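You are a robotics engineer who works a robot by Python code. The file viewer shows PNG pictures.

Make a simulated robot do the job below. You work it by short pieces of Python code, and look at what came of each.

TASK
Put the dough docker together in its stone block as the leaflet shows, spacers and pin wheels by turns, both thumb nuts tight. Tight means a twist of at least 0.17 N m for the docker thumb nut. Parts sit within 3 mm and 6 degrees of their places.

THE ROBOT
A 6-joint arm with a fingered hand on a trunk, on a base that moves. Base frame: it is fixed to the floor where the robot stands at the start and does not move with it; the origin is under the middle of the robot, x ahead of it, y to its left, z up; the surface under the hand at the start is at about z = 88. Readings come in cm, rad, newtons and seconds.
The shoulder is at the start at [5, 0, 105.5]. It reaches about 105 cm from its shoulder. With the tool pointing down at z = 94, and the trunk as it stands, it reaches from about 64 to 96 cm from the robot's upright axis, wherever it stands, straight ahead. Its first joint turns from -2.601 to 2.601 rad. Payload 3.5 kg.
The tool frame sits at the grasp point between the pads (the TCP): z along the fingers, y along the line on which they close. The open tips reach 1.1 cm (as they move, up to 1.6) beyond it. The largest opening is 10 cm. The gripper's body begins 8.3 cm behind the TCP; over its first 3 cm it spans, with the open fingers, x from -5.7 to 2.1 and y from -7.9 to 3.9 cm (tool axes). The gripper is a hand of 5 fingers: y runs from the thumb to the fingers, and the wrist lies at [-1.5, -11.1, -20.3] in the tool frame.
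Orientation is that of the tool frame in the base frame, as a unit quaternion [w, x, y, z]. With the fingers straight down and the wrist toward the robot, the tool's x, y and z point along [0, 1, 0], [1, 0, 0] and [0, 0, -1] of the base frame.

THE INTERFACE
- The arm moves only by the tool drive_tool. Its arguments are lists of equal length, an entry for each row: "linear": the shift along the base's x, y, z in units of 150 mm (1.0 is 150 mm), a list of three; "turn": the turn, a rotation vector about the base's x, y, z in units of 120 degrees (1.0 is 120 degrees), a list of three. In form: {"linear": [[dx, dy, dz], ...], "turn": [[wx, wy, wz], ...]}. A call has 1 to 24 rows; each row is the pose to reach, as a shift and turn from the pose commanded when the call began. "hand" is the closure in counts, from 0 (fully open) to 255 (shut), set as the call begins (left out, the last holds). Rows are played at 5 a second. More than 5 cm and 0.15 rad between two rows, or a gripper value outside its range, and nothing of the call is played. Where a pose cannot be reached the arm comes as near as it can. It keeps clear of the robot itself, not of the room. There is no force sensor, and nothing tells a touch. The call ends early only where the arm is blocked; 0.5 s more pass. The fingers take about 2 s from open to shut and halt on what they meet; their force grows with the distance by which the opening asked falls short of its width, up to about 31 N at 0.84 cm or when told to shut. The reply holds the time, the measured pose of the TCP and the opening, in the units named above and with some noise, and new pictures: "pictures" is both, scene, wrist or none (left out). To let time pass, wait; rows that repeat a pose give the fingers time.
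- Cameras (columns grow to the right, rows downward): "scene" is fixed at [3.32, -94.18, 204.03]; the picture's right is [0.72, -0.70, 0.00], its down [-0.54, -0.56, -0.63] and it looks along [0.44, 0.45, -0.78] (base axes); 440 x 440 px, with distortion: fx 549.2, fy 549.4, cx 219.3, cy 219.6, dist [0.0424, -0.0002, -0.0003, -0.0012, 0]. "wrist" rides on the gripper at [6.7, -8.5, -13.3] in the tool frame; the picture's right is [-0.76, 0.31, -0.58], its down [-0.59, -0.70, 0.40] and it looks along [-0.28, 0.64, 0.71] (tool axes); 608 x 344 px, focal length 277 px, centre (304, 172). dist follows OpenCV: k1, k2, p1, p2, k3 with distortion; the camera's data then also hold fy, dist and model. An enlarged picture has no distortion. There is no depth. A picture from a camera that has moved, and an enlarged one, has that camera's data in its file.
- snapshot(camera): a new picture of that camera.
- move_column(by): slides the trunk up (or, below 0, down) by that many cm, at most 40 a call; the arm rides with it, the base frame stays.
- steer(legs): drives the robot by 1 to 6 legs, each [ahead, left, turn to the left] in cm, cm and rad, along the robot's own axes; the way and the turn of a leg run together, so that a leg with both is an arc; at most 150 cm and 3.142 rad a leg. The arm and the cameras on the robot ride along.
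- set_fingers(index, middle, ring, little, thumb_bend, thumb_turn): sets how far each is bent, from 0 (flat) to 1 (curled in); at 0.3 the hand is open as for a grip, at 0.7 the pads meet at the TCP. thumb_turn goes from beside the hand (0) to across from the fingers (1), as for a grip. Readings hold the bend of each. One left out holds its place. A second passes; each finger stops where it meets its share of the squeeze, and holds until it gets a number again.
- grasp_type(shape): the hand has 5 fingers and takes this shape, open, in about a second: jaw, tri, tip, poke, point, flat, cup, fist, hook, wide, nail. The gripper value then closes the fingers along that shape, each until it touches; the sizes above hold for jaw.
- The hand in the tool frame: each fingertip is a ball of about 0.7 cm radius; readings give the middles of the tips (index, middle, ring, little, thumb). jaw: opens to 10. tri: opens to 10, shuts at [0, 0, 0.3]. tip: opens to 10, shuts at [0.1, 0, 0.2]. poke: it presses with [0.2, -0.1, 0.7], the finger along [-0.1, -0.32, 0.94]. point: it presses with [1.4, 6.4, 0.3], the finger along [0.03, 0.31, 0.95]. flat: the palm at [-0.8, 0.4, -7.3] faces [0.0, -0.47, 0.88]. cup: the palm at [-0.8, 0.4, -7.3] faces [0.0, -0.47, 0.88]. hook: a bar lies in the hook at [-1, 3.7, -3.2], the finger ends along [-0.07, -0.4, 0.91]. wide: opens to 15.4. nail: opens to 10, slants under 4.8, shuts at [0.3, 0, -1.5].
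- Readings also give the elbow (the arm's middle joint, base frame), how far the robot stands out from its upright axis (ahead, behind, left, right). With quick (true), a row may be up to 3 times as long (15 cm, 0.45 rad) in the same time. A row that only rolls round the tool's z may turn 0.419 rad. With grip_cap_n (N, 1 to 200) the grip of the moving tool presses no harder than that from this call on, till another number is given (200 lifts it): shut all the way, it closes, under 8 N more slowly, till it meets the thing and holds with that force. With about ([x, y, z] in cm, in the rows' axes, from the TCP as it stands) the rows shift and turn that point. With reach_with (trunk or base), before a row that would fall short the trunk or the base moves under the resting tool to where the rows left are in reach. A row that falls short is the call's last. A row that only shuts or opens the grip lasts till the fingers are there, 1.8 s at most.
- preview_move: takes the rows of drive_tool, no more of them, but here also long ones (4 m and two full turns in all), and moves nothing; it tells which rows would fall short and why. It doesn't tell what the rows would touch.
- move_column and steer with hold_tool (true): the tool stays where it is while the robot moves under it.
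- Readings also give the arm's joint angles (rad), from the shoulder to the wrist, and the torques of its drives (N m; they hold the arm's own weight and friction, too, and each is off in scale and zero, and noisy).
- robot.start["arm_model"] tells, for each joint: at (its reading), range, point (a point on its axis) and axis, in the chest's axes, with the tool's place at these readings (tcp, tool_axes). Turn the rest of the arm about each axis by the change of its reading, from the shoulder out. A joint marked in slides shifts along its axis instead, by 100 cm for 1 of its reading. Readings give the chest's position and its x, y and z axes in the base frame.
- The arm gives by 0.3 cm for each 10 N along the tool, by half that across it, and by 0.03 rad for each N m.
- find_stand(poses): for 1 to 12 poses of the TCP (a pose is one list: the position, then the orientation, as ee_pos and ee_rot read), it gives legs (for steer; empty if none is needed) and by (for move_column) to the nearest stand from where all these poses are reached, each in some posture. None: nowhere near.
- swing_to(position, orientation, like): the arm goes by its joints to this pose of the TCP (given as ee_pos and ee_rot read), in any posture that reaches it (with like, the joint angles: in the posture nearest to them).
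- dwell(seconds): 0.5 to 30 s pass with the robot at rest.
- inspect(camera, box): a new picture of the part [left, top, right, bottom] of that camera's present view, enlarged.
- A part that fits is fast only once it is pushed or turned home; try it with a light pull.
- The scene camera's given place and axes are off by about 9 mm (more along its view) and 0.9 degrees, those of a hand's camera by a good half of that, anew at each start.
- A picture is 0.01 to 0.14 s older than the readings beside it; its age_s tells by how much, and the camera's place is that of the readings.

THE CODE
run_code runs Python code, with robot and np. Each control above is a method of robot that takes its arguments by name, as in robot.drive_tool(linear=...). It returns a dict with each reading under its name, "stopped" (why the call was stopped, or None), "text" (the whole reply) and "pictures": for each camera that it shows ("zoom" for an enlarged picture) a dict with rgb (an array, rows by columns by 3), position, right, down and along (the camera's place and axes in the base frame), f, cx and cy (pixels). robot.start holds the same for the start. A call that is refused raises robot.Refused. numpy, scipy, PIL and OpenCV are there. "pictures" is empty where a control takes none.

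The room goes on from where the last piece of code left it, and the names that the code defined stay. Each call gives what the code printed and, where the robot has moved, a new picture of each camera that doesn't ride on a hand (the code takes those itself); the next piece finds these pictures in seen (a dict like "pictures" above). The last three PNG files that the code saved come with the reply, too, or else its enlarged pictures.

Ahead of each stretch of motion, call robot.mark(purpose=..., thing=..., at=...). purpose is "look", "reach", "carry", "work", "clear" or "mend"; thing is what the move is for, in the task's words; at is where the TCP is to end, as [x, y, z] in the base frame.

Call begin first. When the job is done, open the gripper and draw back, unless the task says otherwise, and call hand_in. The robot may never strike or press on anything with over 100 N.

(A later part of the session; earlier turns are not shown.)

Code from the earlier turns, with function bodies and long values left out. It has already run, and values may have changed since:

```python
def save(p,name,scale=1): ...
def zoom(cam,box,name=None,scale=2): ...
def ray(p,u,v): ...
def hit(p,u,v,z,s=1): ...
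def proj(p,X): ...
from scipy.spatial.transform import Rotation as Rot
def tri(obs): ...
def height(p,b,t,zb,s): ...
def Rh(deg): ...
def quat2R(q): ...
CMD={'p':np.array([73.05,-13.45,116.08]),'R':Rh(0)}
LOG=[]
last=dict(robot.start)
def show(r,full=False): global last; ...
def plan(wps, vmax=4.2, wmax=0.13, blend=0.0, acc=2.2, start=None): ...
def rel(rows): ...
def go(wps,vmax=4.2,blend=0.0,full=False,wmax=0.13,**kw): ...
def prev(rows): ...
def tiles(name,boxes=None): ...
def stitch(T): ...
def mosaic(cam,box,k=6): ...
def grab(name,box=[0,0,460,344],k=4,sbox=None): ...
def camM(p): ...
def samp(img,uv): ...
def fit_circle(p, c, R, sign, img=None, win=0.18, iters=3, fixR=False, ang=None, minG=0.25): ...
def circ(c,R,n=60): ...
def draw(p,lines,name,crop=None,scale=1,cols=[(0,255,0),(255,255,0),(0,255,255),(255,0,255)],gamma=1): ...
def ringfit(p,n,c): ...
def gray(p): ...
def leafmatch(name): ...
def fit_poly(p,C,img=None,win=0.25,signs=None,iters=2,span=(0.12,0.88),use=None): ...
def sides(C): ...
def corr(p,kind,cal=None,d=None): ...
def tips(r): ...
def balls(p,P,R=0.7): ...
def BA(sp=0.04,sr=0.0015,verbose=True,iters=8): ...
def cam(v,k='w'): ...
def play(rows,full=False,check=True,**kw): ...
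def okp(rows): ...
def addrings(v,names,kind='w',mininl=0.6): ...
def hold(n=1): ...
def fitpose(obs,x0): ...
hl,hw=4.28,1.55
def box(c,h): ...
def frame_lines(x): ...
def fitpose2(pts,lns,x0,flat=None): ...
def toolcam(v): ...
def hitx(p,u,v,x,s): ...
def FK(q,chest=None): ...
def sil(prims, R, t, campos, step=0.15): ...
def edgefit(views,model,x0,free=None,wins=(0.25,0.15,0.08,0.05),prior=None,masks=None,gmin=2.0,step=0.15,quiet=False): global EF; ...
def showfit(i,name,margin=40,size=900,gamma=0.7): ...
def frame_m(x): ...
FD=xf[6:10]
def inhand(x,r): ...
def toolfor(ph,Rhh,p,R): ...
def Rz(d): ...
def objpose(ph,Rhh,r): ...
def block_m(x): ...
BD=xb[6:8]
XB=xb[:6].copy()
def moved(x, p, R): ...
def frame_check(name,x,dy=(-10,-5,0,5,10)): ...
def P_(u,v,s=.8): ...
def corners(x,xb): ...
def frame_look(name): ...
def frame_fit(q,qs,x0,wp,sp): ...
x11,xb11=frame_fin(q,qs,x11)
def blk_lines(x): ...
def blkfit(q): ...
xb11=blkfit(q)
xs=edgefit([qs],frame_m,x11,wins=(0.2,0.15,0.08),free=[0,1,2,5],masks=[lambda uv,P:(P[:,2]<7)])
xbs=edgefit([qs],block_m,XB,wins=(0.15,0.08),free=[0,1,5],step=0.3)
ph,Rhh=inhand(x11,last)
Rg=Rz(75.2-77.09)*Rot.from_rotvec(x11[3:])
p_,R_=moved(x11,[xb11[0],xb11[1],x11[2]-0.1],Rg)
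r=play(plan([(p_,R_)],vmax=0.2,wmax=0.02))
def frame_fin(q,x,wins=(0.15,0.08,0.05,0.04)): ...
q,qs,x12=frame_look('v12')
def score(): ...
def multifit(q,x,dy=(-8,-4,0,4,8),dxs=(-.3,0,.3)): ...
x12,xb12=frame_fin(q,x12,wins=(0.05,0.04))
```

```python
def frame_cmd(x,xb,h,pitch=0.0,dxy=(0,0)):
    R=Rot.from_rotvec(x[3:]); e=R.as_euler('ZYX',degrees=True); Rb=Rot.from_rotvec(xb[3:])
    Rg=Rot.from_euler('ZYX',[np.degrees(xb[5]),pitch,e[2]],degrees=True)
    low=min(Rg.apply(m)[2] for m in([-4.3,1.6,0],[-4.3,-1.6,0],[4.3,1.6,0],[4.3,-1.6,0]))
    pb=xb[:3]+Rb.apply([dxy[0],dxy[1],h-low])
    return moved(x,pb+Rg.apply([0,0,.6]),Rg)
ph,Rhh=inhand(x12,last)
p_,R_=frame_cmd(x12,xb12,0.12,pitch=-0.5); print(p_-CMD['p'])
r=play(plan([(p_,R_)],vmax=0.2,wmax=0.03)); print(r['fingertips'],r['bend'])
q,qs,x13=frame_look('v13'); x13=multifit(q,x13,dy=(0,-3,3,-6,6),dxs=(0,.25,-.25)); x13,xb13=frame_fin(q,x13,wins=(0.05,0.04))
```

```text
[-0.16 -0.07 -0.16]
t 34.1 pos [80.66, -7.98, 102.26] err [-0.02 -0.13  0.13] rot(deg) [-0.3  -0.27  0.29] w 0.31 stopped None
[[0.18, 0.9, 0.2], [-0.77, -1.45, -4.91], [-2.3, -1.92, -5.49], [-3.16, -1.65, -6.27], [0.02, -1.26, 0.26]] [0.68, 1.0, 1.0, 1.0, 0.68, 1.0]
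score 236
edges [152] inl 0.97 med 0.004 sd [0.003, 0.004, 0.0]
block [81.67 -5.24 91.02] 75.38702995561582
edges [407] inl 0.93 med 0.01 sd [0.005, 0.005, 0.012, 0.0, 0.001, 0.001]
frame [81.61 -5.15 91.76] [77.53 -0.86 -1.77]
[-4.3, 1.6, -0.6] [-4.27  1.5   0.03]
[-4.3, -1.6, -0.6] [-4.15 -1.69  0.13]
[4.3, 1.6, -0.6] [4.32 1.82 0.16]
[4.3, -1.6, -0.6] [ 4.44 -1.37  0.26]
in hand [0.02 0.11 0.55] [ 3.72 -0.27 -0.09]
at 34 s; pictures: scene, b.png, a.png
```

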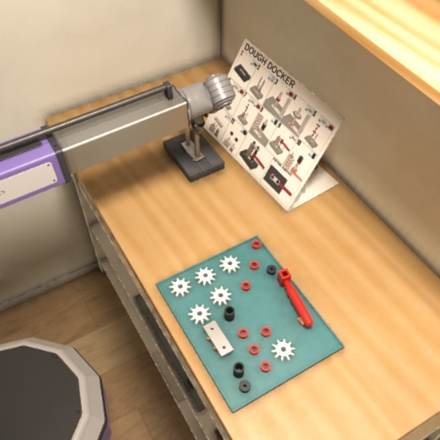

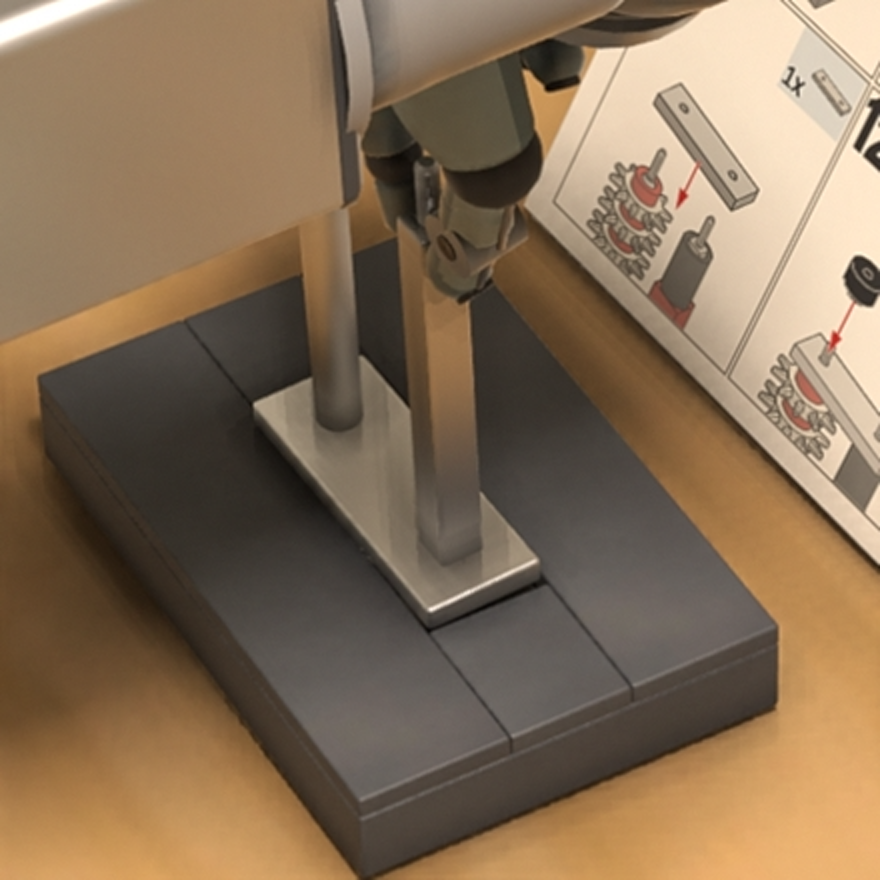

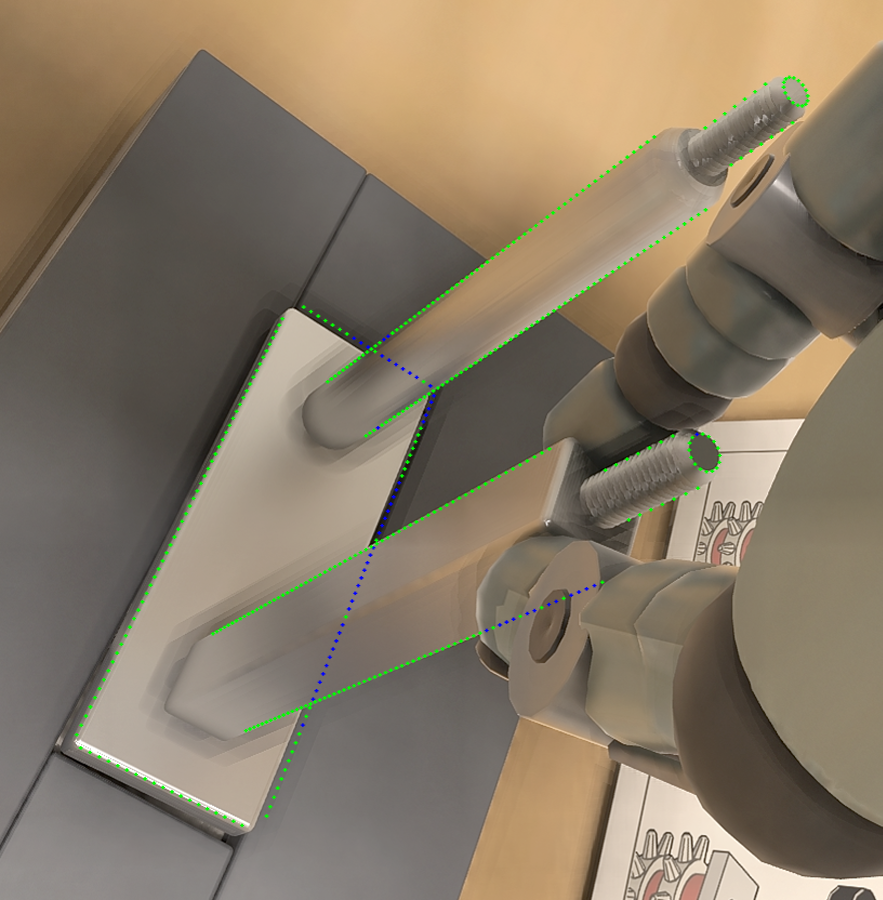

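```python
def frame_m(x):
    L,W,a,H=FD
    return [('line',[L-.02,-W+.1,-.02],[L-.02,W-.1,-.02]),('line',[-L+.1,-W+.02,-.02],[L-.1,-W+.02,-.02]),('line',[-L+.1,W-.03,-.03],[L-.1,W-.03,-.03]),('box',[-2.7,0,5.3],[a,a,5.0],0.07,(2,)),('cyl',[2.7,0,.3],[2.7,0,10.2],.6),('cyl',[2.7,0,10.9],[2.7,0,12.2],.295),('cyl',[-2.7,0,10.9],[-2.7,0,12.2],.295),('circ',[2.7,0,H],.2),('circ',[-2.7,0,H],.2)]
x13=edgefit([q],frame_m,objpose(ph,Rhh,last),wins=(0.2,0.1,0.05,0.04)); print(score())
x13,xb13=frame_fin(q,x13,wins=(0.05,0.04))
```

```text
edges [406] inl 0.89 med 0.004 sd [0.006, 0.006, 0.01, 0.0, 0.001, 0.0]
344
edges [152] inl 0.97 med 0.004 sd [0.003, 0.004, 0.0]
block [81.67 -5.24 91.02] 75.38702995561582
edges [406] inl 0.89 med 0.004 sd [0.006, 0.006, 0.01, 0.0, 0.001, 0.0]
frame [81.42 -5.32 91.86] [77.04 -0.37 -1.43]
[-4.3, 1.6, -0.6] [-4.48  1.68  0.17]
[-4.3, -1.6, -0.6] [-4.38 -1.52  0.25]
[4.3, 1.6, -0.6] [4.12 1.92 0.23]
[4.3, -1.6, -0.6] [ 4.21 -1.27  0.31]
in hand [ 0.11 -0.01  0.42] [3.25 0.23 0.25]
at 34 s; pictures: a.png
```

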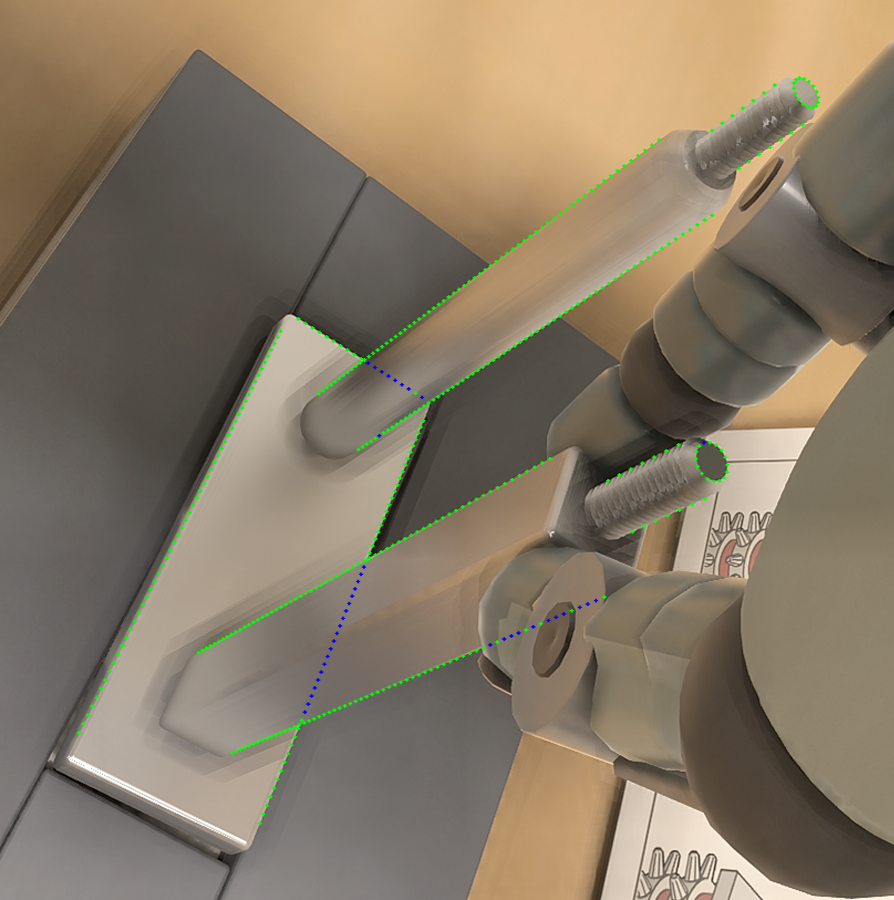

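```python
def frame_s(x):
    L,W,a,H=FD
    return [('line',[L-.02,-W+.1,-.02],[L-.02,W-.1,-.02]),('line',[-L+.1,-W+.02,-.02],[L-.1,-W+.02,-.02]),('line',[-L+.1,W-.02,-.58],[L-.1,W-.02,-.58]),('line',[-L+.02,-W+.1,-.58],[-L+.02,W-.1,-.58]),('box',[-2.7,0,3.8],[a,a,3.5],0.07,(2,)),('cyl',[2.7,0,1.3],[2.7,0,7],.6)]
def scene_frame(qs,x,xb):
    xbs=edgefit([qs],lambda x:[('line',[-8.3,1.66,-.06],[-4.9,1.66,-.06]),('line',[-8.3,-1.67,-.06],[-4.6,-1.67,-.06]),('line',[5.8,1.66,-.06],[8.3,1.66,-.06]),('line',[8.5,5.5,-.03],[8.5,0,-.03]),('line',[-8.3,-5.82,-.03],[2,-5.82,-.03])],XB,wins=(0.15,0.08),free=[0,1,5]); print(xbs[:3],np.degrees(xbs[5]))
    y=x.copy(); y[:3]+=xbs[:3]-xb[:3]
    y=edgefit([qs],frame_s,y,wins=(0.2,0.1,0.08),free=[0,1,5]); corners(y,xbs); showfit(0,'b.png',size=800); return y
y=scene_frame(qs,x13,xb13)
```

```text
edges [166] inl 0.87 med 0.005 sd [0.002, 0.004, 0.0]
[81.5  -5.3  91.02] 75.30993678911
edges [234] inl 0.88 med 0.008 sd [0.003, 0.004, 0.001]
[-4.3, 1.6, -0.6] [-4.49  1.64  0.17]
[-4.3, -1.6, -0.6] [-4.4  -1.56  0.25]
[4.3, 1.6, -0.6] [4.1  1.9  0.23]
[4.3, -1.6, -0.6] [ 4.2  -1.29  0.31]
at 34 s; pictures: b.png
```

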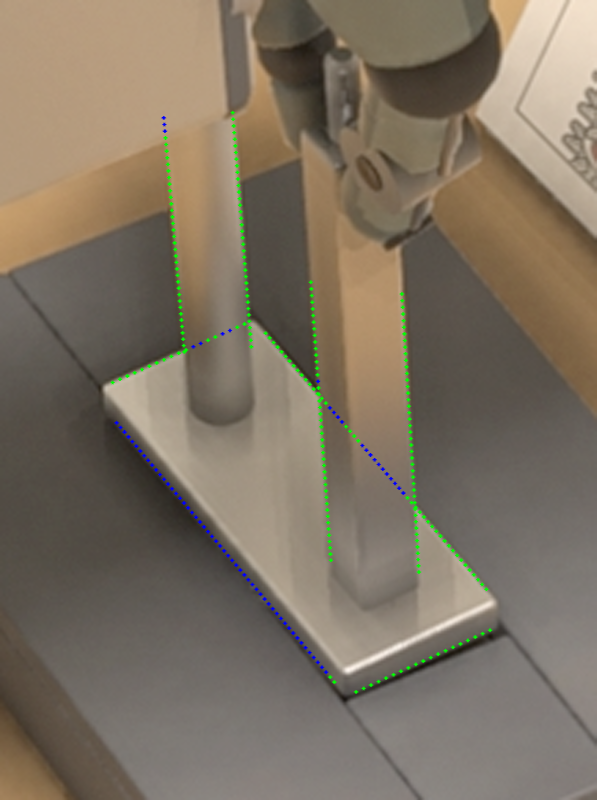

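```python
ph,Rhh=inhand(x13,last)
p_,R_=frame_cmd(x13,xb13,0.12,pitch=-0.6,dxy=(0.01,0)); print(p_-CMD['p'])
rows=[(p_,R_),(p_,R_),(p_-[0,0,.12],R_),(p_-[0,0,.25],R_),(p_-[0,0,.4],R_)]
r=play(rows); print(r['fingertips'],r['joint torques'])
q,qs,x14=frame_look('v14'); x14,xb14=frame_fin(q,x14,wins=(0.2,0.1,0.05,0.04)); y=scene_frame(qs,x14,xb14)
```

```text
[ 0.14  0.07 -0.05]
t 35.6 pos [80.95, -7.88, 102.12] err [ 0.13 -0.1   0.43] rot(deg) [-0.04 -0.16 -0.02] w 0.37 stopped None
[[0.18, 0.9, 0.2], [-0.77, -1.45, -4.91], [-2.3, -1.92, -5.49], [-3.16, -1.65, -6.27], [-0.06, -1.09, 0.21]] [-0.9, 13.14, -0.01, -2.16, 0.54, -0.35, -0.1]
edges [151] inl 0.97 med 0.005 sd [0.002, 0.003, 0.0]
block [81.5  -5.36 91.02] 75.13117671475355
edges [304] inl 0.84 med 0.013 sd [0.019, 0.017, 0.029, 0.001, 0.001, 0.001]
frame [81.56 -5.04 92.19] [74.76 -2.33 -1.45]
[-4.3, 1.6, -0.6] [-3.94  1.64  0.36]
[-4.3, -1.6, -0.6] [-3.96 -1.56  0.44]
[4.3, 1.6, -0.6] [4.66 1.58 0.71]
[4.3, -1.6, -0.6] [ 4.63 -1.62  0.79]
in hand [ 0.4  -0.22  0.03] [ 2.9  -1.25  0.05]
edges [166] inl 0.89 med 0.006 sd [0.002, 0.004, 0.0]
[81.5  -5.3  91.02] 75.29996864322344
edges [247] inl 0.55 med 0.026 sd [0.005, 0.008, 0.001]
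[-4.3, 1.6, -0.6] [-4.34  1.8   0.36]
[-4.3, -1.6, -0.6] [-4.36 -1.4   0.44]
[4.3, 1.6, -0.6] [4.25 1.77 0.71]
[4.3, -1.6, -0.6] [ 4.23 -1.43  0.79]
at 36 s; pictures: scene, a.png, b.png
```

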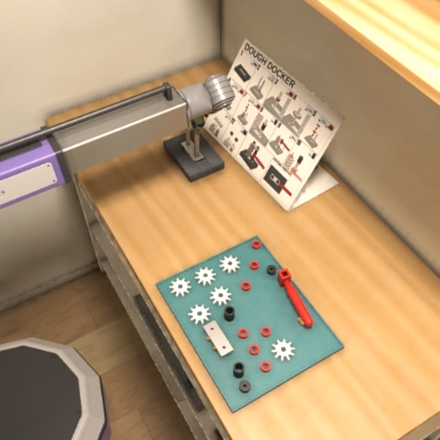

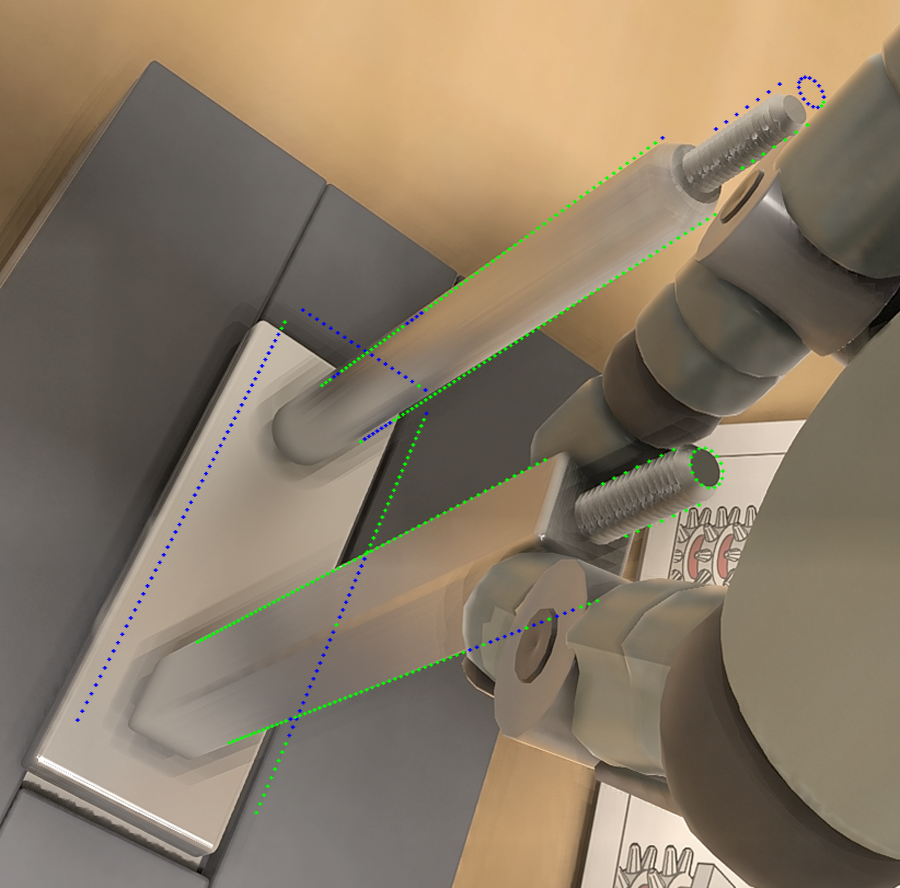

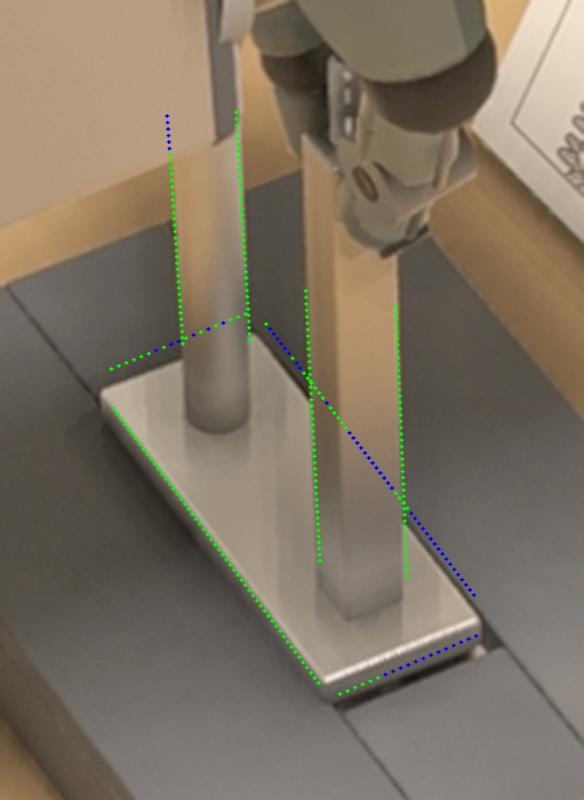

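```python
def multifit(q,x,good=330):
    best=None; R=Rot.from_rotvec(x[3:6]); c=x[:3]+R.apply([-2.7,0,10])
    for d,ro,pi in [(0,0,0),(0,2,0),(0,-2,0),(3,0,0),(-3,0,0),(0,0,1.5),(0,0,-1.5),(3,2,0),(-3,2,0),(3,-2,0),(-3,-2,0),(6,0,0),(-6,0,0),(0,2,1.5),(0,2,-1.5),(0,-2,1.5),(0,-2,-1.5)]:
        R2=Rz(d)*R*Rot.from_euler('xy',[ro,pi],degrees=True); y=np.r_[c-R2.apply([-2.7,0,10]),R2.as_rotvec()]
        try: y=edgefit([q],frame_m,y,wins=(0.25,0.12,0.06,0.04),quiet=True)
        except Exception: continue
        sc=score()
        if best is None or sc>best[0]: best=(sc,y)
        if sc>good: break
    print('score',best[0]); return best[1]
x14=multifit(q,objpose(ph,Rhh,last)); x14,xb14=frame_fin(q,x14,wins=(0.05,0.04)); y=scene_frame(qs,x14,xb14)
```

```text
score 332
edges [151] inl 0.97 med 0.005 sd [0.002, 0.003, 0.0]
block [81.5  -5.36 91.02] 75.13117671475355
edges [407] inl 0.87 med 0.004 sd [0.007, 0.006, 0.011, 0.0, 0.001, 0.001]
frame [81.23 -5.26 91.79] [74.72  0.01  0.54]
[-4.3, 1.6, -0.6] [-4.26  1.92  0.19]
[-4.3, -1.6, -0.6] [-4.28 -1.28  0.16]
[4.3, 1.6, -0.6] [4.34 1.86 0.18]
[4.3, -1.6, -0.6] [ 4.32 -1.34  0.15]
in hand [ 0.33 -0.12  0.32] [2.92 1.1  2.04]
edges [166] inl 0.89 med 0.006 sd [0.002, 0.004, 0.0]
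[81.5  -5.3  91.02] 75.29996864322344
edges [230] inl 0.91 med 0.008 sd [0.004, 0.004, 0.001]
[-4.3, 1.6, -0.6] [-4.3   1.88  0.19]
[-4.3, -1.6, -0.6] [-4.34 -1.32  0.16]
[4.3, 1.6, -0.6] [4.3  1.8  0.18]
[4.3, -1.6, -0.6] [ 4.26 -1.4   0.15]
at 36 s; pictures: a.png, b.png
```

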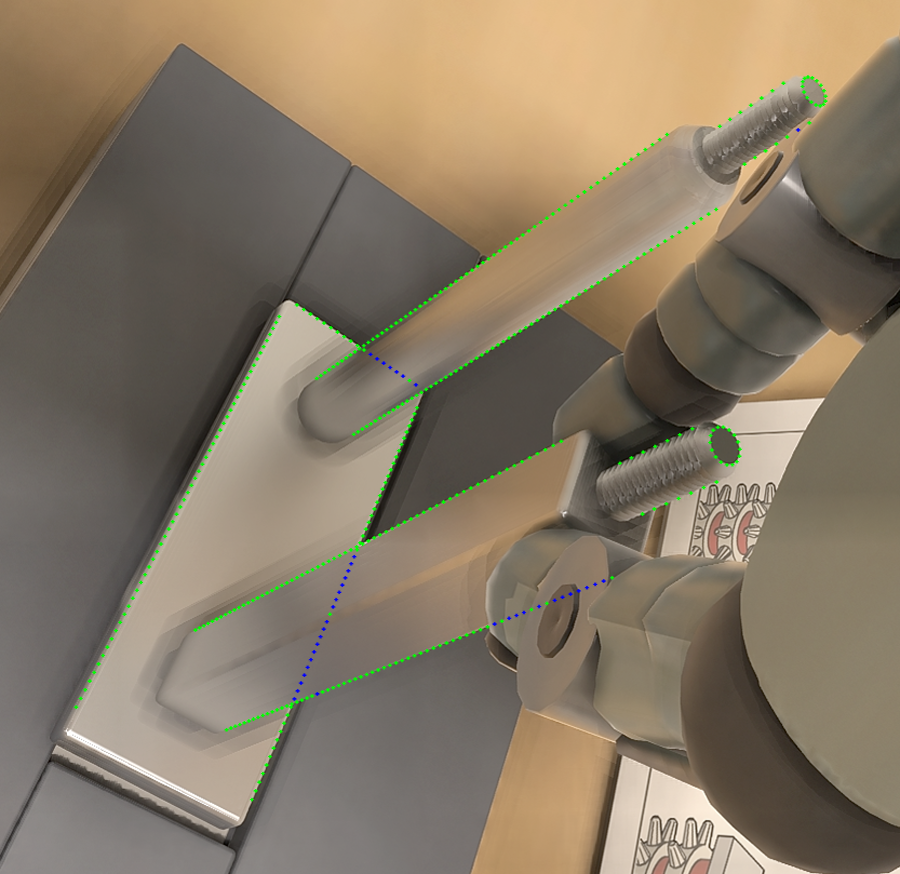

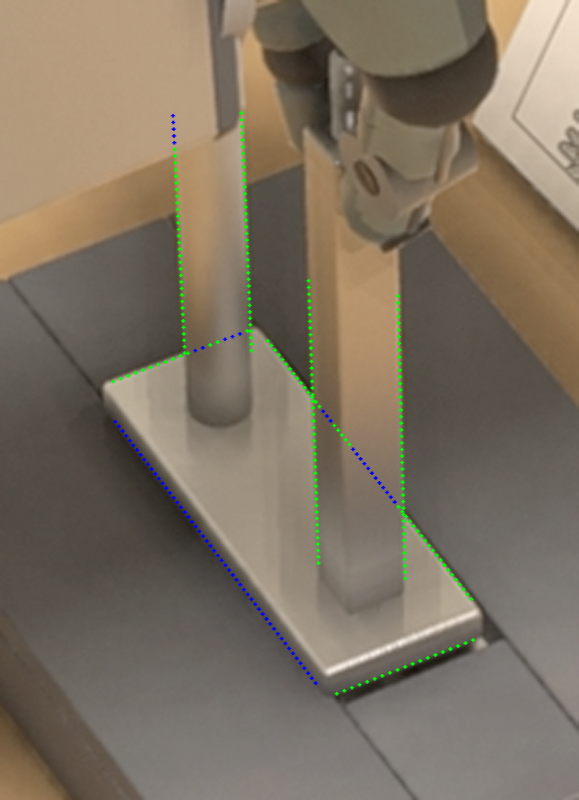

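```python
XB[2]=91.18
xb14=blkfit(q); corners(x14,xb14)
Rb=Rot.from_rotvec(xb14[3:]); R0=Rot.from_rotvec(x14[3:]); PIN=np.array([-2.7,0,10.0]); NR=np.array([-4.3,-1.6,-.6])
pin0=x14[:3]+R0.apply(PIN); c0=Rb.inv().apply(x14[:3]+R0.apply(NR)-xb14[:3]); print(c0)
base_p=CMD['p']+[0,0,0.36]; base_R=CMD['R']
def st_(c,th,ph_):
    R=Rb*Rot.from_euler('ZYX',[0,th,ph_],degrees=True); pin=xb14[:3]+Rb.apply(c)+R.apply(PIN-NR)
    return base_p+pin-pin0, Rb*Rot.from_euler('ZYX',[0.3,th,0],degrees=True)*Rb.inv()*base_R
S=[st_([c0[0],c0[1],-0.14],-1,1.5),st_([c0[0],c0[1],-0.2],-2.2,3.2),st_([c0[0],c0[1],-0.28],-3.3,5),st_([-4.32,-1.55,-0.26],-3.5,5),st_([-4.45,-1.75,-0.26],-3.5,5),st_([-4.45,-1.75,-0.28],-3.5,5),st_([-4.43,-1.72,-0.36],-3.5,4),st_([-4.42,-1.7,-0.42],-3.5,3)]
for s_ in S: print(s_[0]-CMD['p'])
print([l[2]['joint torques'][1] for l in LOG[-4:]])
r=play(S); print(r['fingertips'],r['joint torques'])
q,qs,x15=frame_look('v15')
```

```text
edges [150] inl 0.95 med 0.009 sd [0.003, 0.004, 0.0]
block [81.41 -5.48 91.18] 74.97900825002041
[-4.3, 1.6, -0.6] [-4.13  1.85  0.03]
[-4.3, -1.6, -0.6] [-4.14 -1.35 -0.  ]
[4.3, 1.6, -0.6] [4.47 1.81 0.02]
[4.3, -1.6, -0.6] [ 4.46 -1.39 -0.01]
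[-4.14 -1.35 -0.  ]
[ 0.11 -0.23  0.27]
[ 0.36 -0.53  0.28]
[ 0.63 -0.82  0.24]
[ 0.77 -1.08  0.27]
[ 0.93 -1.26  0.27]
[ 0.93 -1.26  0.25]
[ 0.73 -1.18  0.15]
[ 0.53 -1.12  0.08]
[20.37, 19.66, 18.59, 13.14]
t 37.5 pos [81.49, -8.93, 102.05] err [ 0.14 -0.03  0.29] rot(deg) [-0.19 -0.12 -0.18] w 0.42 stopped None
[[0.04, 0.92, 0.12], [-0.77, -1.45, -4.91], [-2.3, -1.92, -5.49], [-3.16, -1.65, -6.27], [0.14, -1.02, 0.26]] [0.85, 15.03, -0.88, -2.44, 0.39, -0.54, -0.15]
at 38 s; pictures: scene, a.png, b.png
```

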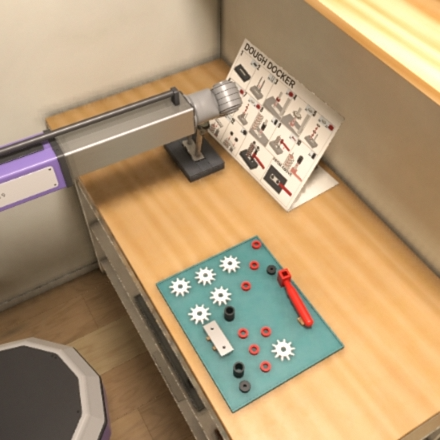

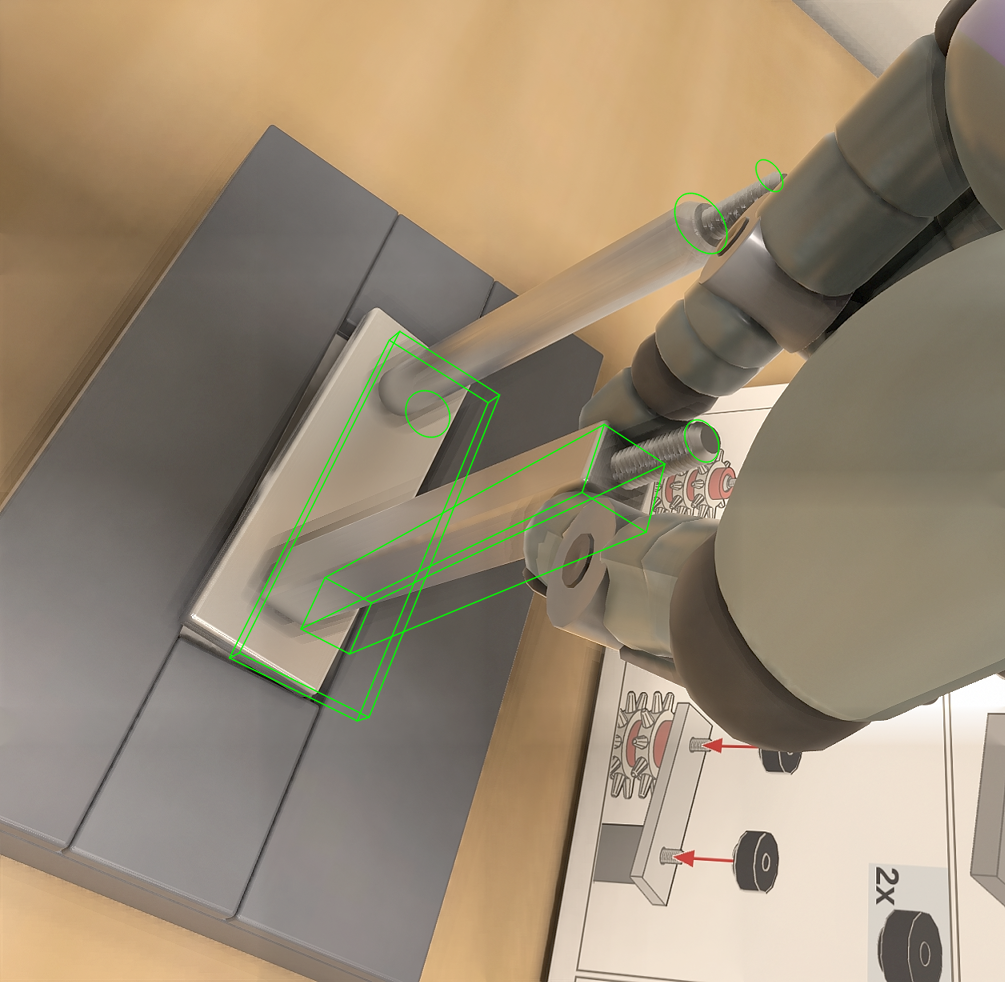

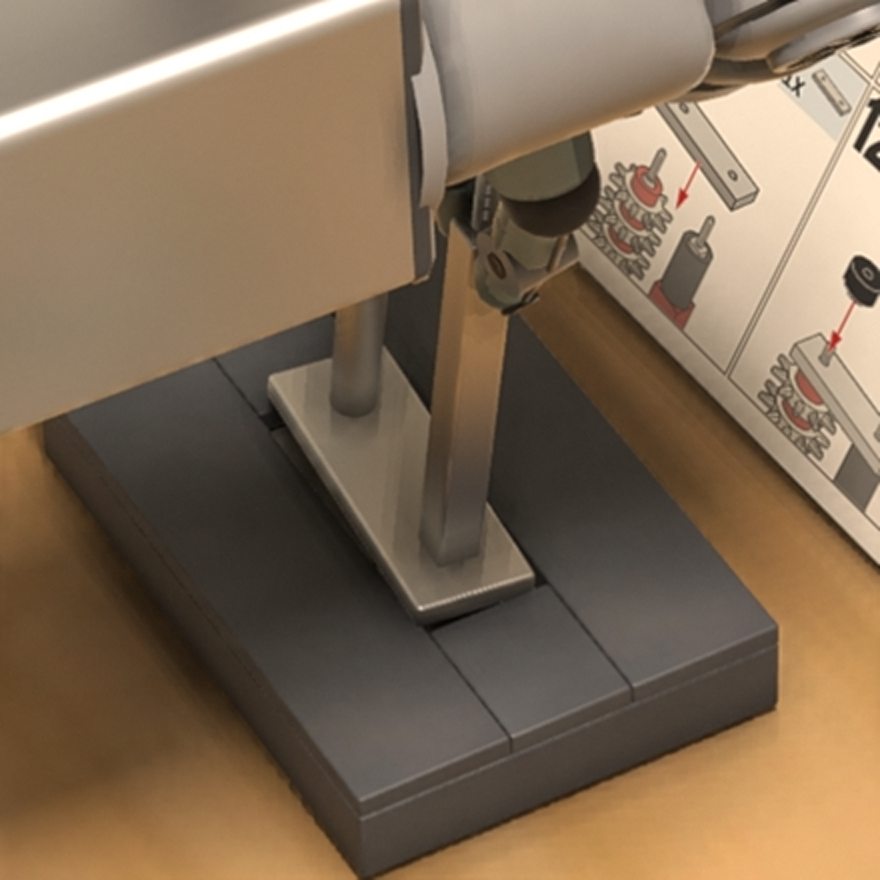

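```python
def frame_man(q,qs,x0,wp,sp):
    M=dict(S=[-2.7,0,FD[3]],nl=[-hl,hw,0],nr=[-hl,-hw,0],fl=[hl,hw,0],fr=[hl,-hw,0])
    return fitpose2([(q,M[k],*u,.8) for k,u in wp.items()]+[(qs,M[k],*u,2) for k,u in sp.items()],[],x0)
x15=frame_man(q,qs,x14,dict(S=(709,441),nl=(190,614),nr=(314,692),fl=(373,307)),dict(nl=(419,610),nr=(535,574),fl=(268,376)))
x15,xb15=frame_fin(q,x15,wins=(0.12,0.08,0.05,0.04)); y=scene_frame(qs,x15,xb15)
```

```text
res [ 0.16 -0.26  0.19  2.09 -0.3  -1.05  1.51 -0.22 -0.64  0.42 -1.57  1.33 -1.42  0.82]
edges [153] inl 0.89 med 0.009 sd [0.003, 0.004, 0.0]
block [81.46 -5.39 91.18] 74.9837544803801
edges [399] inl 0.95 med 0.005 sd [0.007, 0.007, 0.013, 0.0, 0.001, 0.001]
frame [81.41 -5.4  92.04] [72.02 -4.09  4.66]
[-4.3, 1.6, -0.6] [-4.18  1.91  0.09]
[-4.3, -1.6, -0.6] [-4.33 -1.28 -0.17]
[4.3, 1.6, -0.6] [4.38 1.46 0.7 ]
[4.3, -1.6, -0.6] [ 4.24 -1.72  0.44]
in hand [ 0.36 -0.09  0.24] [0.06 0.4  5.92]
code29:63: RuntimeWarning: Mean of empty slice.
  if not quiet: print('edges',[int(m[2].sum()) for m in M],'inl',round(float((abs(res)<2).mean()),2),'med',round(float(np.median(abs(res))*0.015),3),'sd',None if sd is None else np.round(sd,3).tolist())
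numpy/_core/_methods.py:144: RuntimeWarning: invalid value encountered in scalar divide
  ret = ret.dtype.type(ret / rcount)
numpy/_core/fromnumeric.py:3860: RuntimeWarning: Mean of empty slice.
  return _methods._mean(a, axis=axis, dtype=dtype,
edges [0] inl nan med nan sd None
[ 7512.23 28148.84    91.18] 239.33127164814076
edges [0] inl nan med nan sd None
[-4.3, 1.6, -0.6] [ 4.54 -0.71  0.09]
[-4.3, -1.6, -0.6] [ 3.82  2.4  -0.17]
[4.3, 1.6, -0.6] [-3.83 -2.59  0.7 ]
[4.3, -1.6, -0.6] [-4.54  0.52  0.44]
Traceback (most recent call last):
  File "code55", line 6, in <module>
    x15,xb15=frame_fin(q,x15,wins=(0.12,0.08,0.05,0.04)); y=scene_frame(qs,x15,xb15)
                                                            ~~~~~~~~~~~^^^^^^^^^^^^^
  File "code51", line 8, in scene_frame
    y=edgefit([qs],frame_s,y,wins=(0.2,0.1,0.08),free=[0,1,5]); corners(y,xbs); showfit(0,'b.png',size=800); return y
                                                                                ~~~~~~~^^^^^^^^^^^^^^^^^^^^
  File "code29", line 68, in showfit
    im=draw(p,[],None,crop=[x0,y0,x1,y1],scale=s,gamma=gamma)
  File "code10", line 39, in draw
    im=cv2.resize(np.ascontiguousarray(im),None,fx=scale,fy=scale,interpolation=cv2.INTER_CUBIC)
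cv2.error: OpenCV(4.12.0) /io/opencv/modules/imgproc/src/resize.cpp:4208: error: (-215:Assertion failed) !ssize.empty() in function 'resize'
at 38 s; pictures: a.png
```

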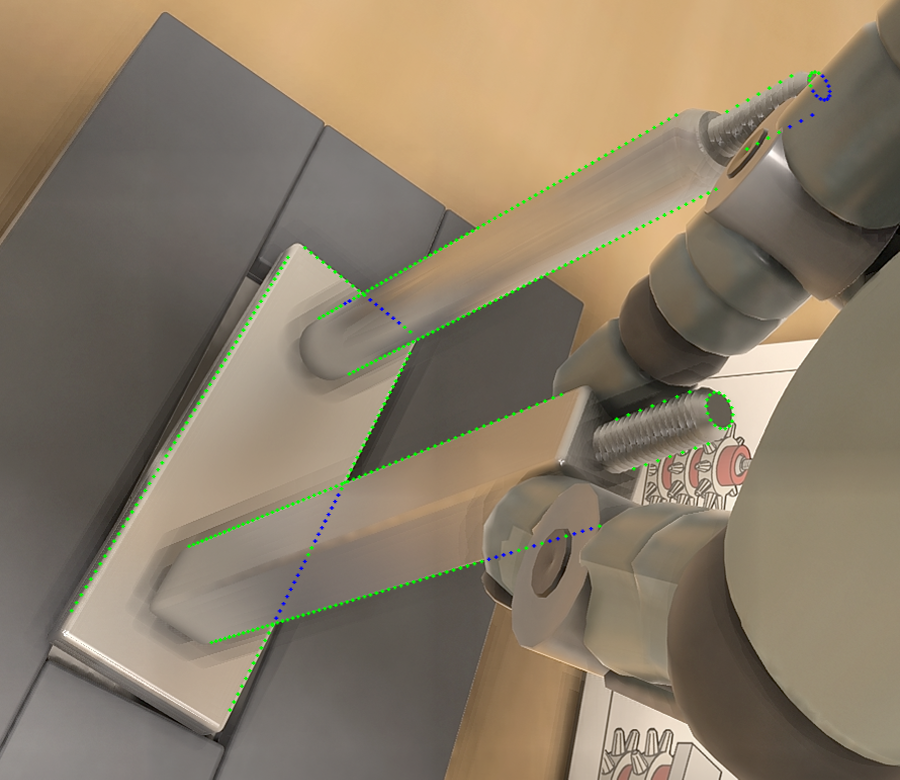

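```python
Rb=Rot.from_rotvec(XB[3:]); ph,Rhh=inhand(x15,last)
d=Rb.apply([0,-0.4,0.30]); p0=CMD['p'].copy(); R0=CMD['R']
rows=[(p0+d*[t,t,s],Rz(3*s)*R0) for t,s in((.4,.3),(.8,.6),(1,.85),(1,1),(1,1))]
r=play(rows); print(r['fingertips'],r['joint torques'])
q,qs,x16=frame_look('v16'); x16=multifit(q,x16); x16,xb16=frame_fin(q,x16,wins=(0.05,0.04))
```

```text
t 38.8 pos [81.79, -9.05, 101.97] err [ 0.05 -0.05 -0.09] rot(deg) [-0.1  -0.02 -0.28] w 0.41 stopped None
[[0.04, 0.92, 0.12], [-0.77, -1.45, -4.91], [-2.3, -1.92, -5.49], [-3.16, -1.65, -6.27], [0.14, -1.02, 0.26]] [-0.36, 20.99, -0.19, -0.4, 1.5, -0.15, -0.16]
score 332
edges [153] inl 1.0 med 0.004 sd [0.002, 0.003, 0.0]
block [81.56 -5.46 91.18] 75.33843733005254
edges [385] inl 0.9 med 0.003 sd [0.006, 0.007, 0.011, 0.0, 0.001, 0.001]
frame [81.72 -5.55 91.96] [74.91 -4.2   4.55]
[-4.3, 1.6, -0.6] [-4.3   1.49 -0.  ]
[-4.3, -1.6, -0.6] [-4.3  -1.7  -0.25]
[4.3, 1.6, -0.6] [4.28 1.43 0.63]
[4.3, -1.6, -0.6] [ 4.28 -1.76  0.38]
in hand [ 0.19 -0.09  0.25] [0.06 0.34 5.68]
at 39 s; pictures: scene, b.png, a.png
```

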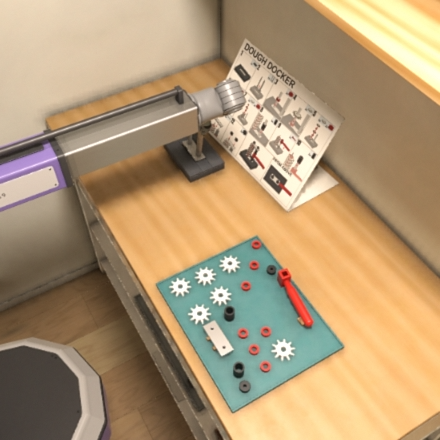

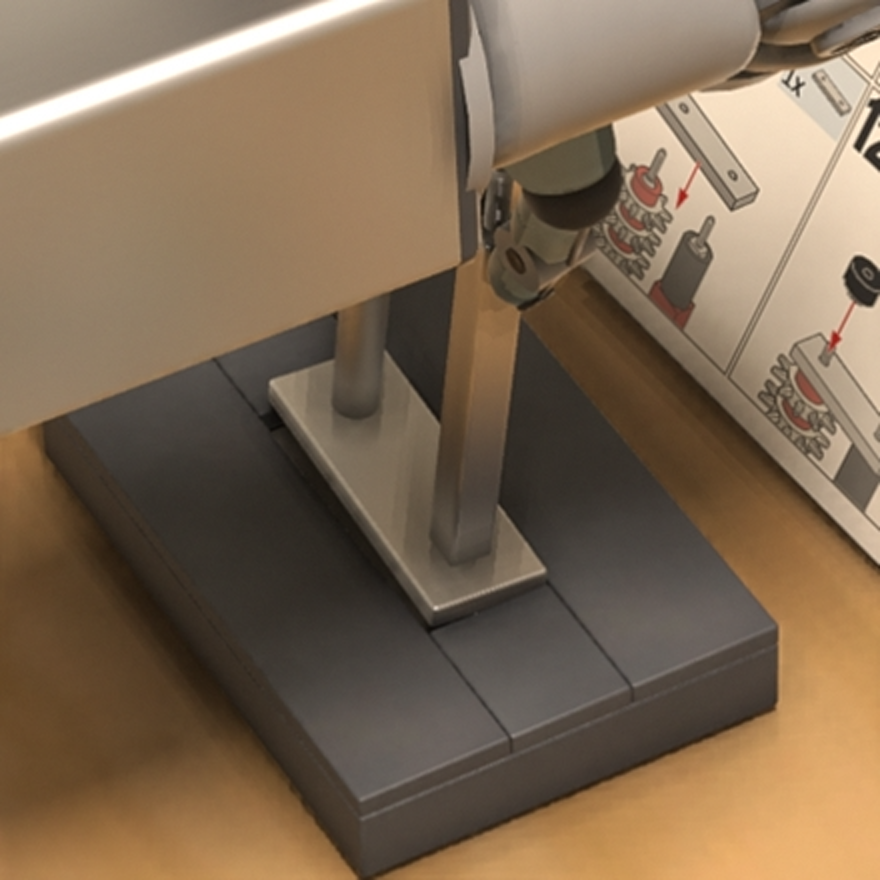

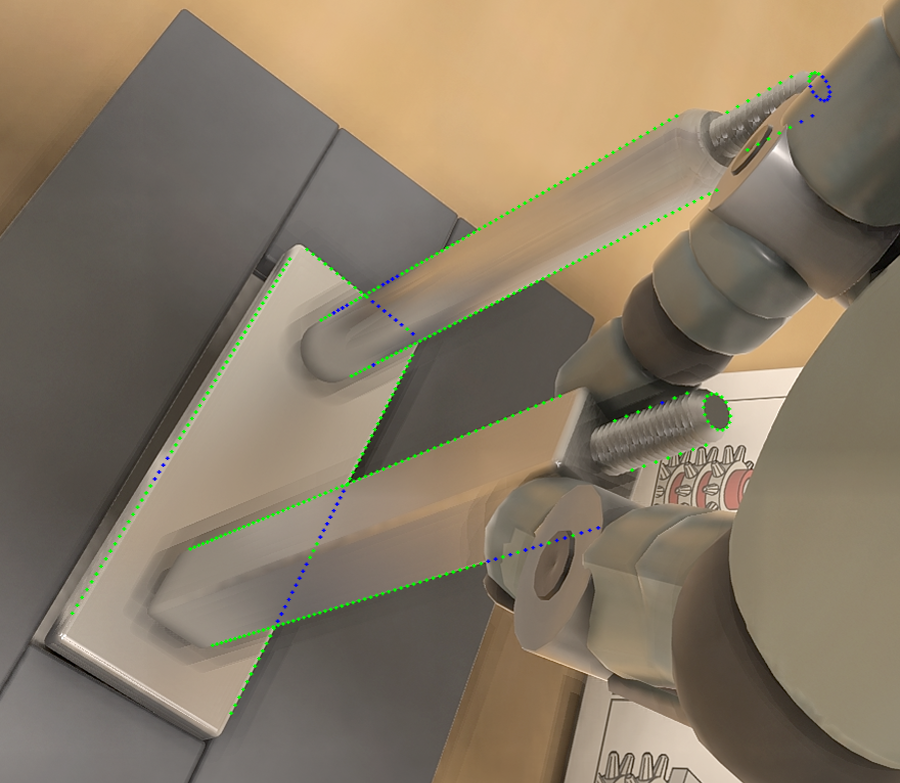

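```python
Rb=Rot.from_rotvec(xb16[3:]); R0=Rot.from_rotvec(x16[3:]); pin0=x16[:3]+R0.apply(PIN); base_p=CMD['p'].copy(); base_R=CMD['R']
def st_(c,th,ph_,yaw=0.5):
    R=Rb*Rot.from_euler('ZYX',[0,th,ph_],degrees=True); pin=xb16[:3]+Rb.apply(c)+R.apply(PIN-NR)
    return base_p+pin-pin0, Rb*Rot.from_euler('ZYX',[yaw,th+4.2,0],degrees=True)*Rb.inv()*base_R
S=[st_([-4.3,-1.68,-0.38],-4.2,4.0,0.3),st_([-4.3,-1.66,-0.5],-4.2,3),st_([-4.3,-1.64,-0.53],-3.3,2),st_([-4.32,-1.62,-0.55],-2.4,1.2),st_([-4.32,-1.62,-0.57],-1.5,0.8),st_([-4.32,-1.62,-0.6],-0.6,0.4),st_([-4.3,-1.6,-0.68],0.3,0.2),st_([-4.3,-1.6,-0.72],0.3,0)]
r=play(S); print(r['fingertips'],r['joint torques'])
q,qs,x17=frame_look('v17'); x17=multifit(q,np.r_[xb16[:3],xb16[3:]]); x17,xb17=frame_fin(q,x17,wins=(0.05,0.04))
```

```text
t 40.5 pos [81.09, -7.96, 101.53] err [ 0.06 -0.01  0.12] rot(deg) [-0.11 -0.02 -0.34] w 0.4 stopped None
[[0.04, 0.92, 0.12], [-0.77, -1.45, -4.91], [-2.3, -1.92, -5.49], [-3.16, -1.65, -6.27], [0.14, -1.02, 0.26]] [-0.69, 19.52, -0.36, -1.39, 1.27, -0.22, -0.01]
score 349
edges [150] inl 0.85 med 0.011 sd [0.003, 0.004, 0.0]
block [81.42 -5.45 91.18] 75.02271379731411
edges [398] inl 0.97 med 0.003 sd [0.005, 0.006, 0.01, 0.0, 0.001, 0.0]
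frame [81.53 -5.37 91.11] [75.24  0.25 -0.43]
[-4.3, 1.6, -0.6] [-4.2   1.5  -0.66]
[-4.3, -1.6, -0.6] [-4.19 -1.7  -0.63]
[4.3, 1.6, -0.6] [ 4.4   1.53 -0.7 ]
[4.3, -1.6, -0.6] [ 4.41 -1.67 -0.67]
in hand [ 0.32 -0.04  0.4 ] [-0.05  0.29  0.72]
at 40 s; pictures: scene, b.png, a.png
```

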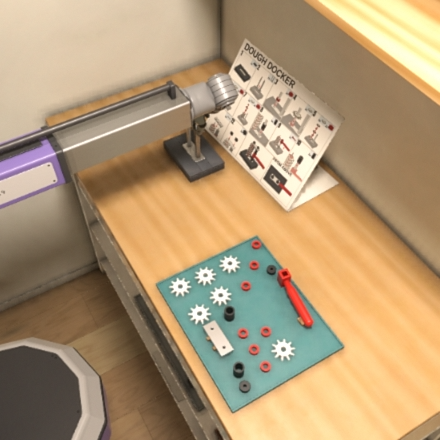

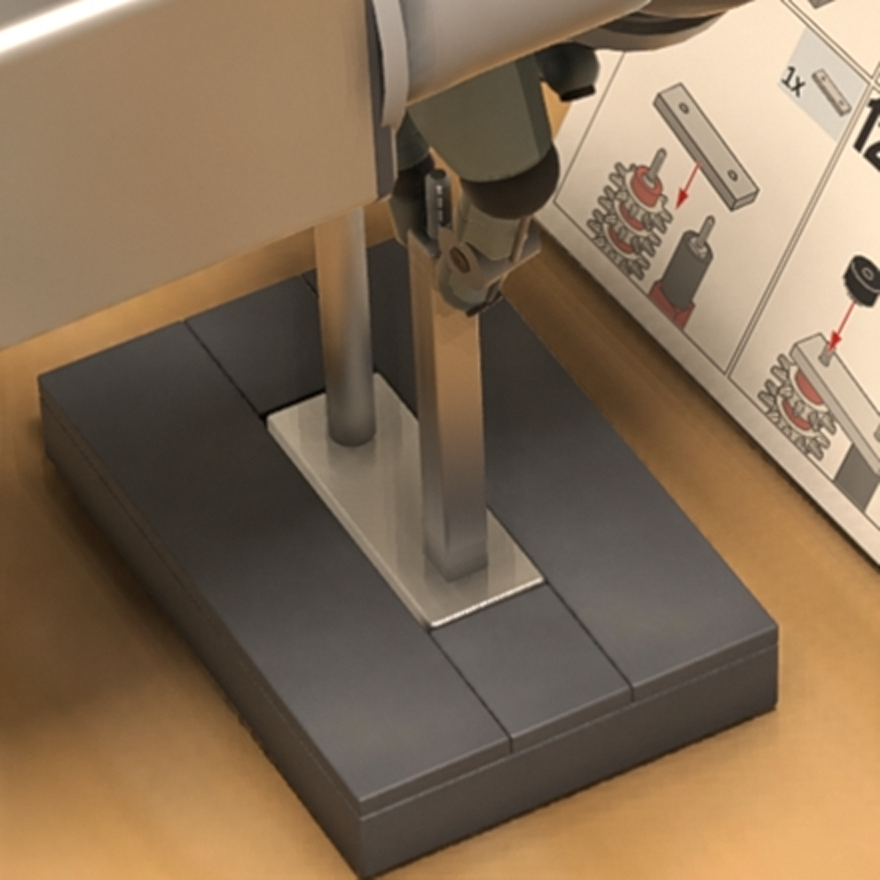

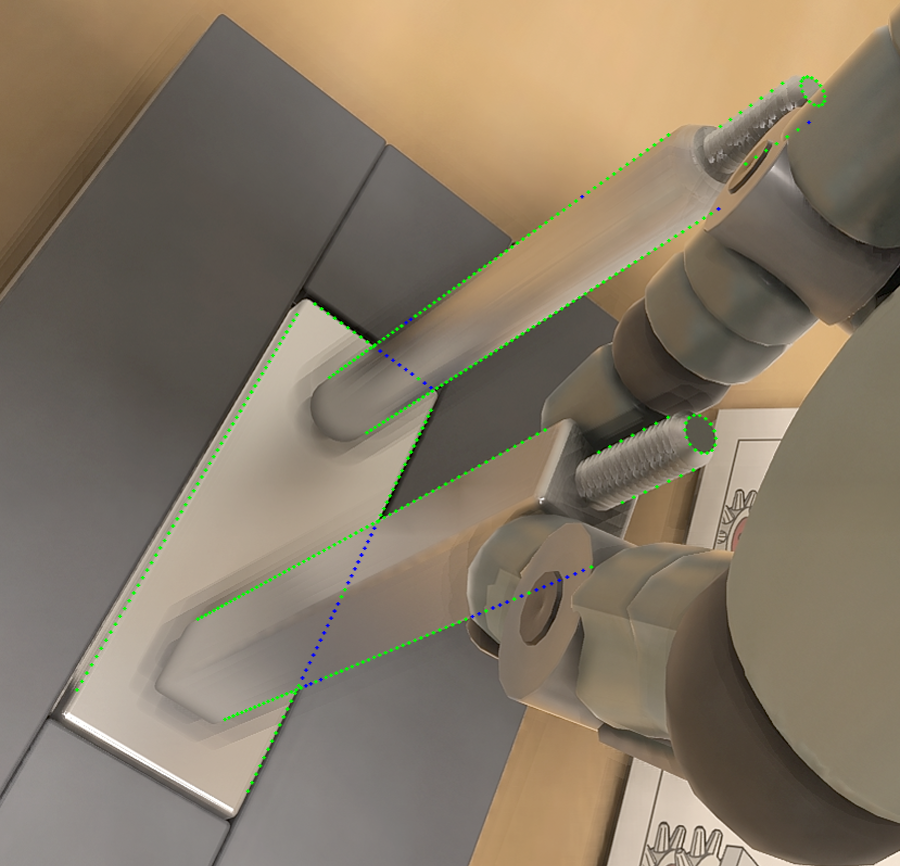

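```python
r=play([(CMD['p']-[0,0,.25],CMD['R'])]); print(r['joint torques'])
robot.mark(purpose='clear',thing='docker frame',at=[81.0,-8.0,106])
p0=CMD['p']+[0,0,0.25]
r=play([(p0,CMD['R'])]*3,hand=186); print(r['fingertips'],r['joint torques'])
r=go([(p0+[0,0,1.5],Rz(-2)*CMD['R'],1.0),(p0+[0,0,4.5],Rh(62),2.0)],blend=0.5)
V=grab('v18',box=[100,100,400,344],k=5,sbox=[160,110,233,183]); q=cam('v18'); qs=cam('v18','s')
x18=edgefit([q],frame_m,x17,wins=(0.3,0.15,0.08,0.04)); x18,xb18=frame_fin(q,x18); draw(qs,[],'b.png',scale=2)
```

```text
t 40.8 pos [81.03, -7.9, 101.5] err [-0.    0.05  0.34] rot(deg) [-0.   -0.04 -0.34] w 0.4 stopped None
[-0.74, 15.11, -0.66, -1.75, 1.02, -0.29, -0.1]
t 41.9 pos [81.01, -7.9, 101.5] err [-0.02  0.05  0.09] rot(deg) [ 0.01  0.08 -0.22] w 2.14 stopped None
[[0.0, 1.9, 0.43], [-0.75, -1.38, -4.15], [-2.32, -1.89, -4.94], [-3.18, -1.86, -5.91], [0.0, -2.11, 0.27]] [-0.13, 19.27, -0.12, -1.37, 1.26, -0.24, -0.08]
t 43.3 pos [80.94, -8.13, 105.88] err [-0.09 -0.18 -0.03] rot(deg) [-0.03 -0.11 -0.35] w 2.74 stopped None
edges [430] inl 0.97 med 0.003 sd [0.005, 0.005, 0.011, 0.0, 0.0, 0.0]
edges [153] inl 0.76 med 0.014 sd [0.003, 0.004, 0.001]
block [81.41 -5.25 91.18] 74.86928989997743
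edges [430] inl 0.97 med 0.003 sd [0.005, 0.005, 0.011, 0.0, 0.0, 0.0]
frame [81.5  -5.13 91.05] [75.22 -0.21 -0.05]
[-4.3, 1.6, -0.6] [-4.16  1.51 -0.75]
[-4.3, -1.6, -0.6] [-4.14 -1.69 -0.74]
[4.3, 1.6, -0.6] [ 4.44  1.56 -0.71]
[4.3, -1.6, -0.6] [ 4.46 -1.64 -0.71]
in hand [0.3  0.25 4.84] [13.57 -0.21  0.07]
at 43 s; pictures: scene, a.png, b.png
```

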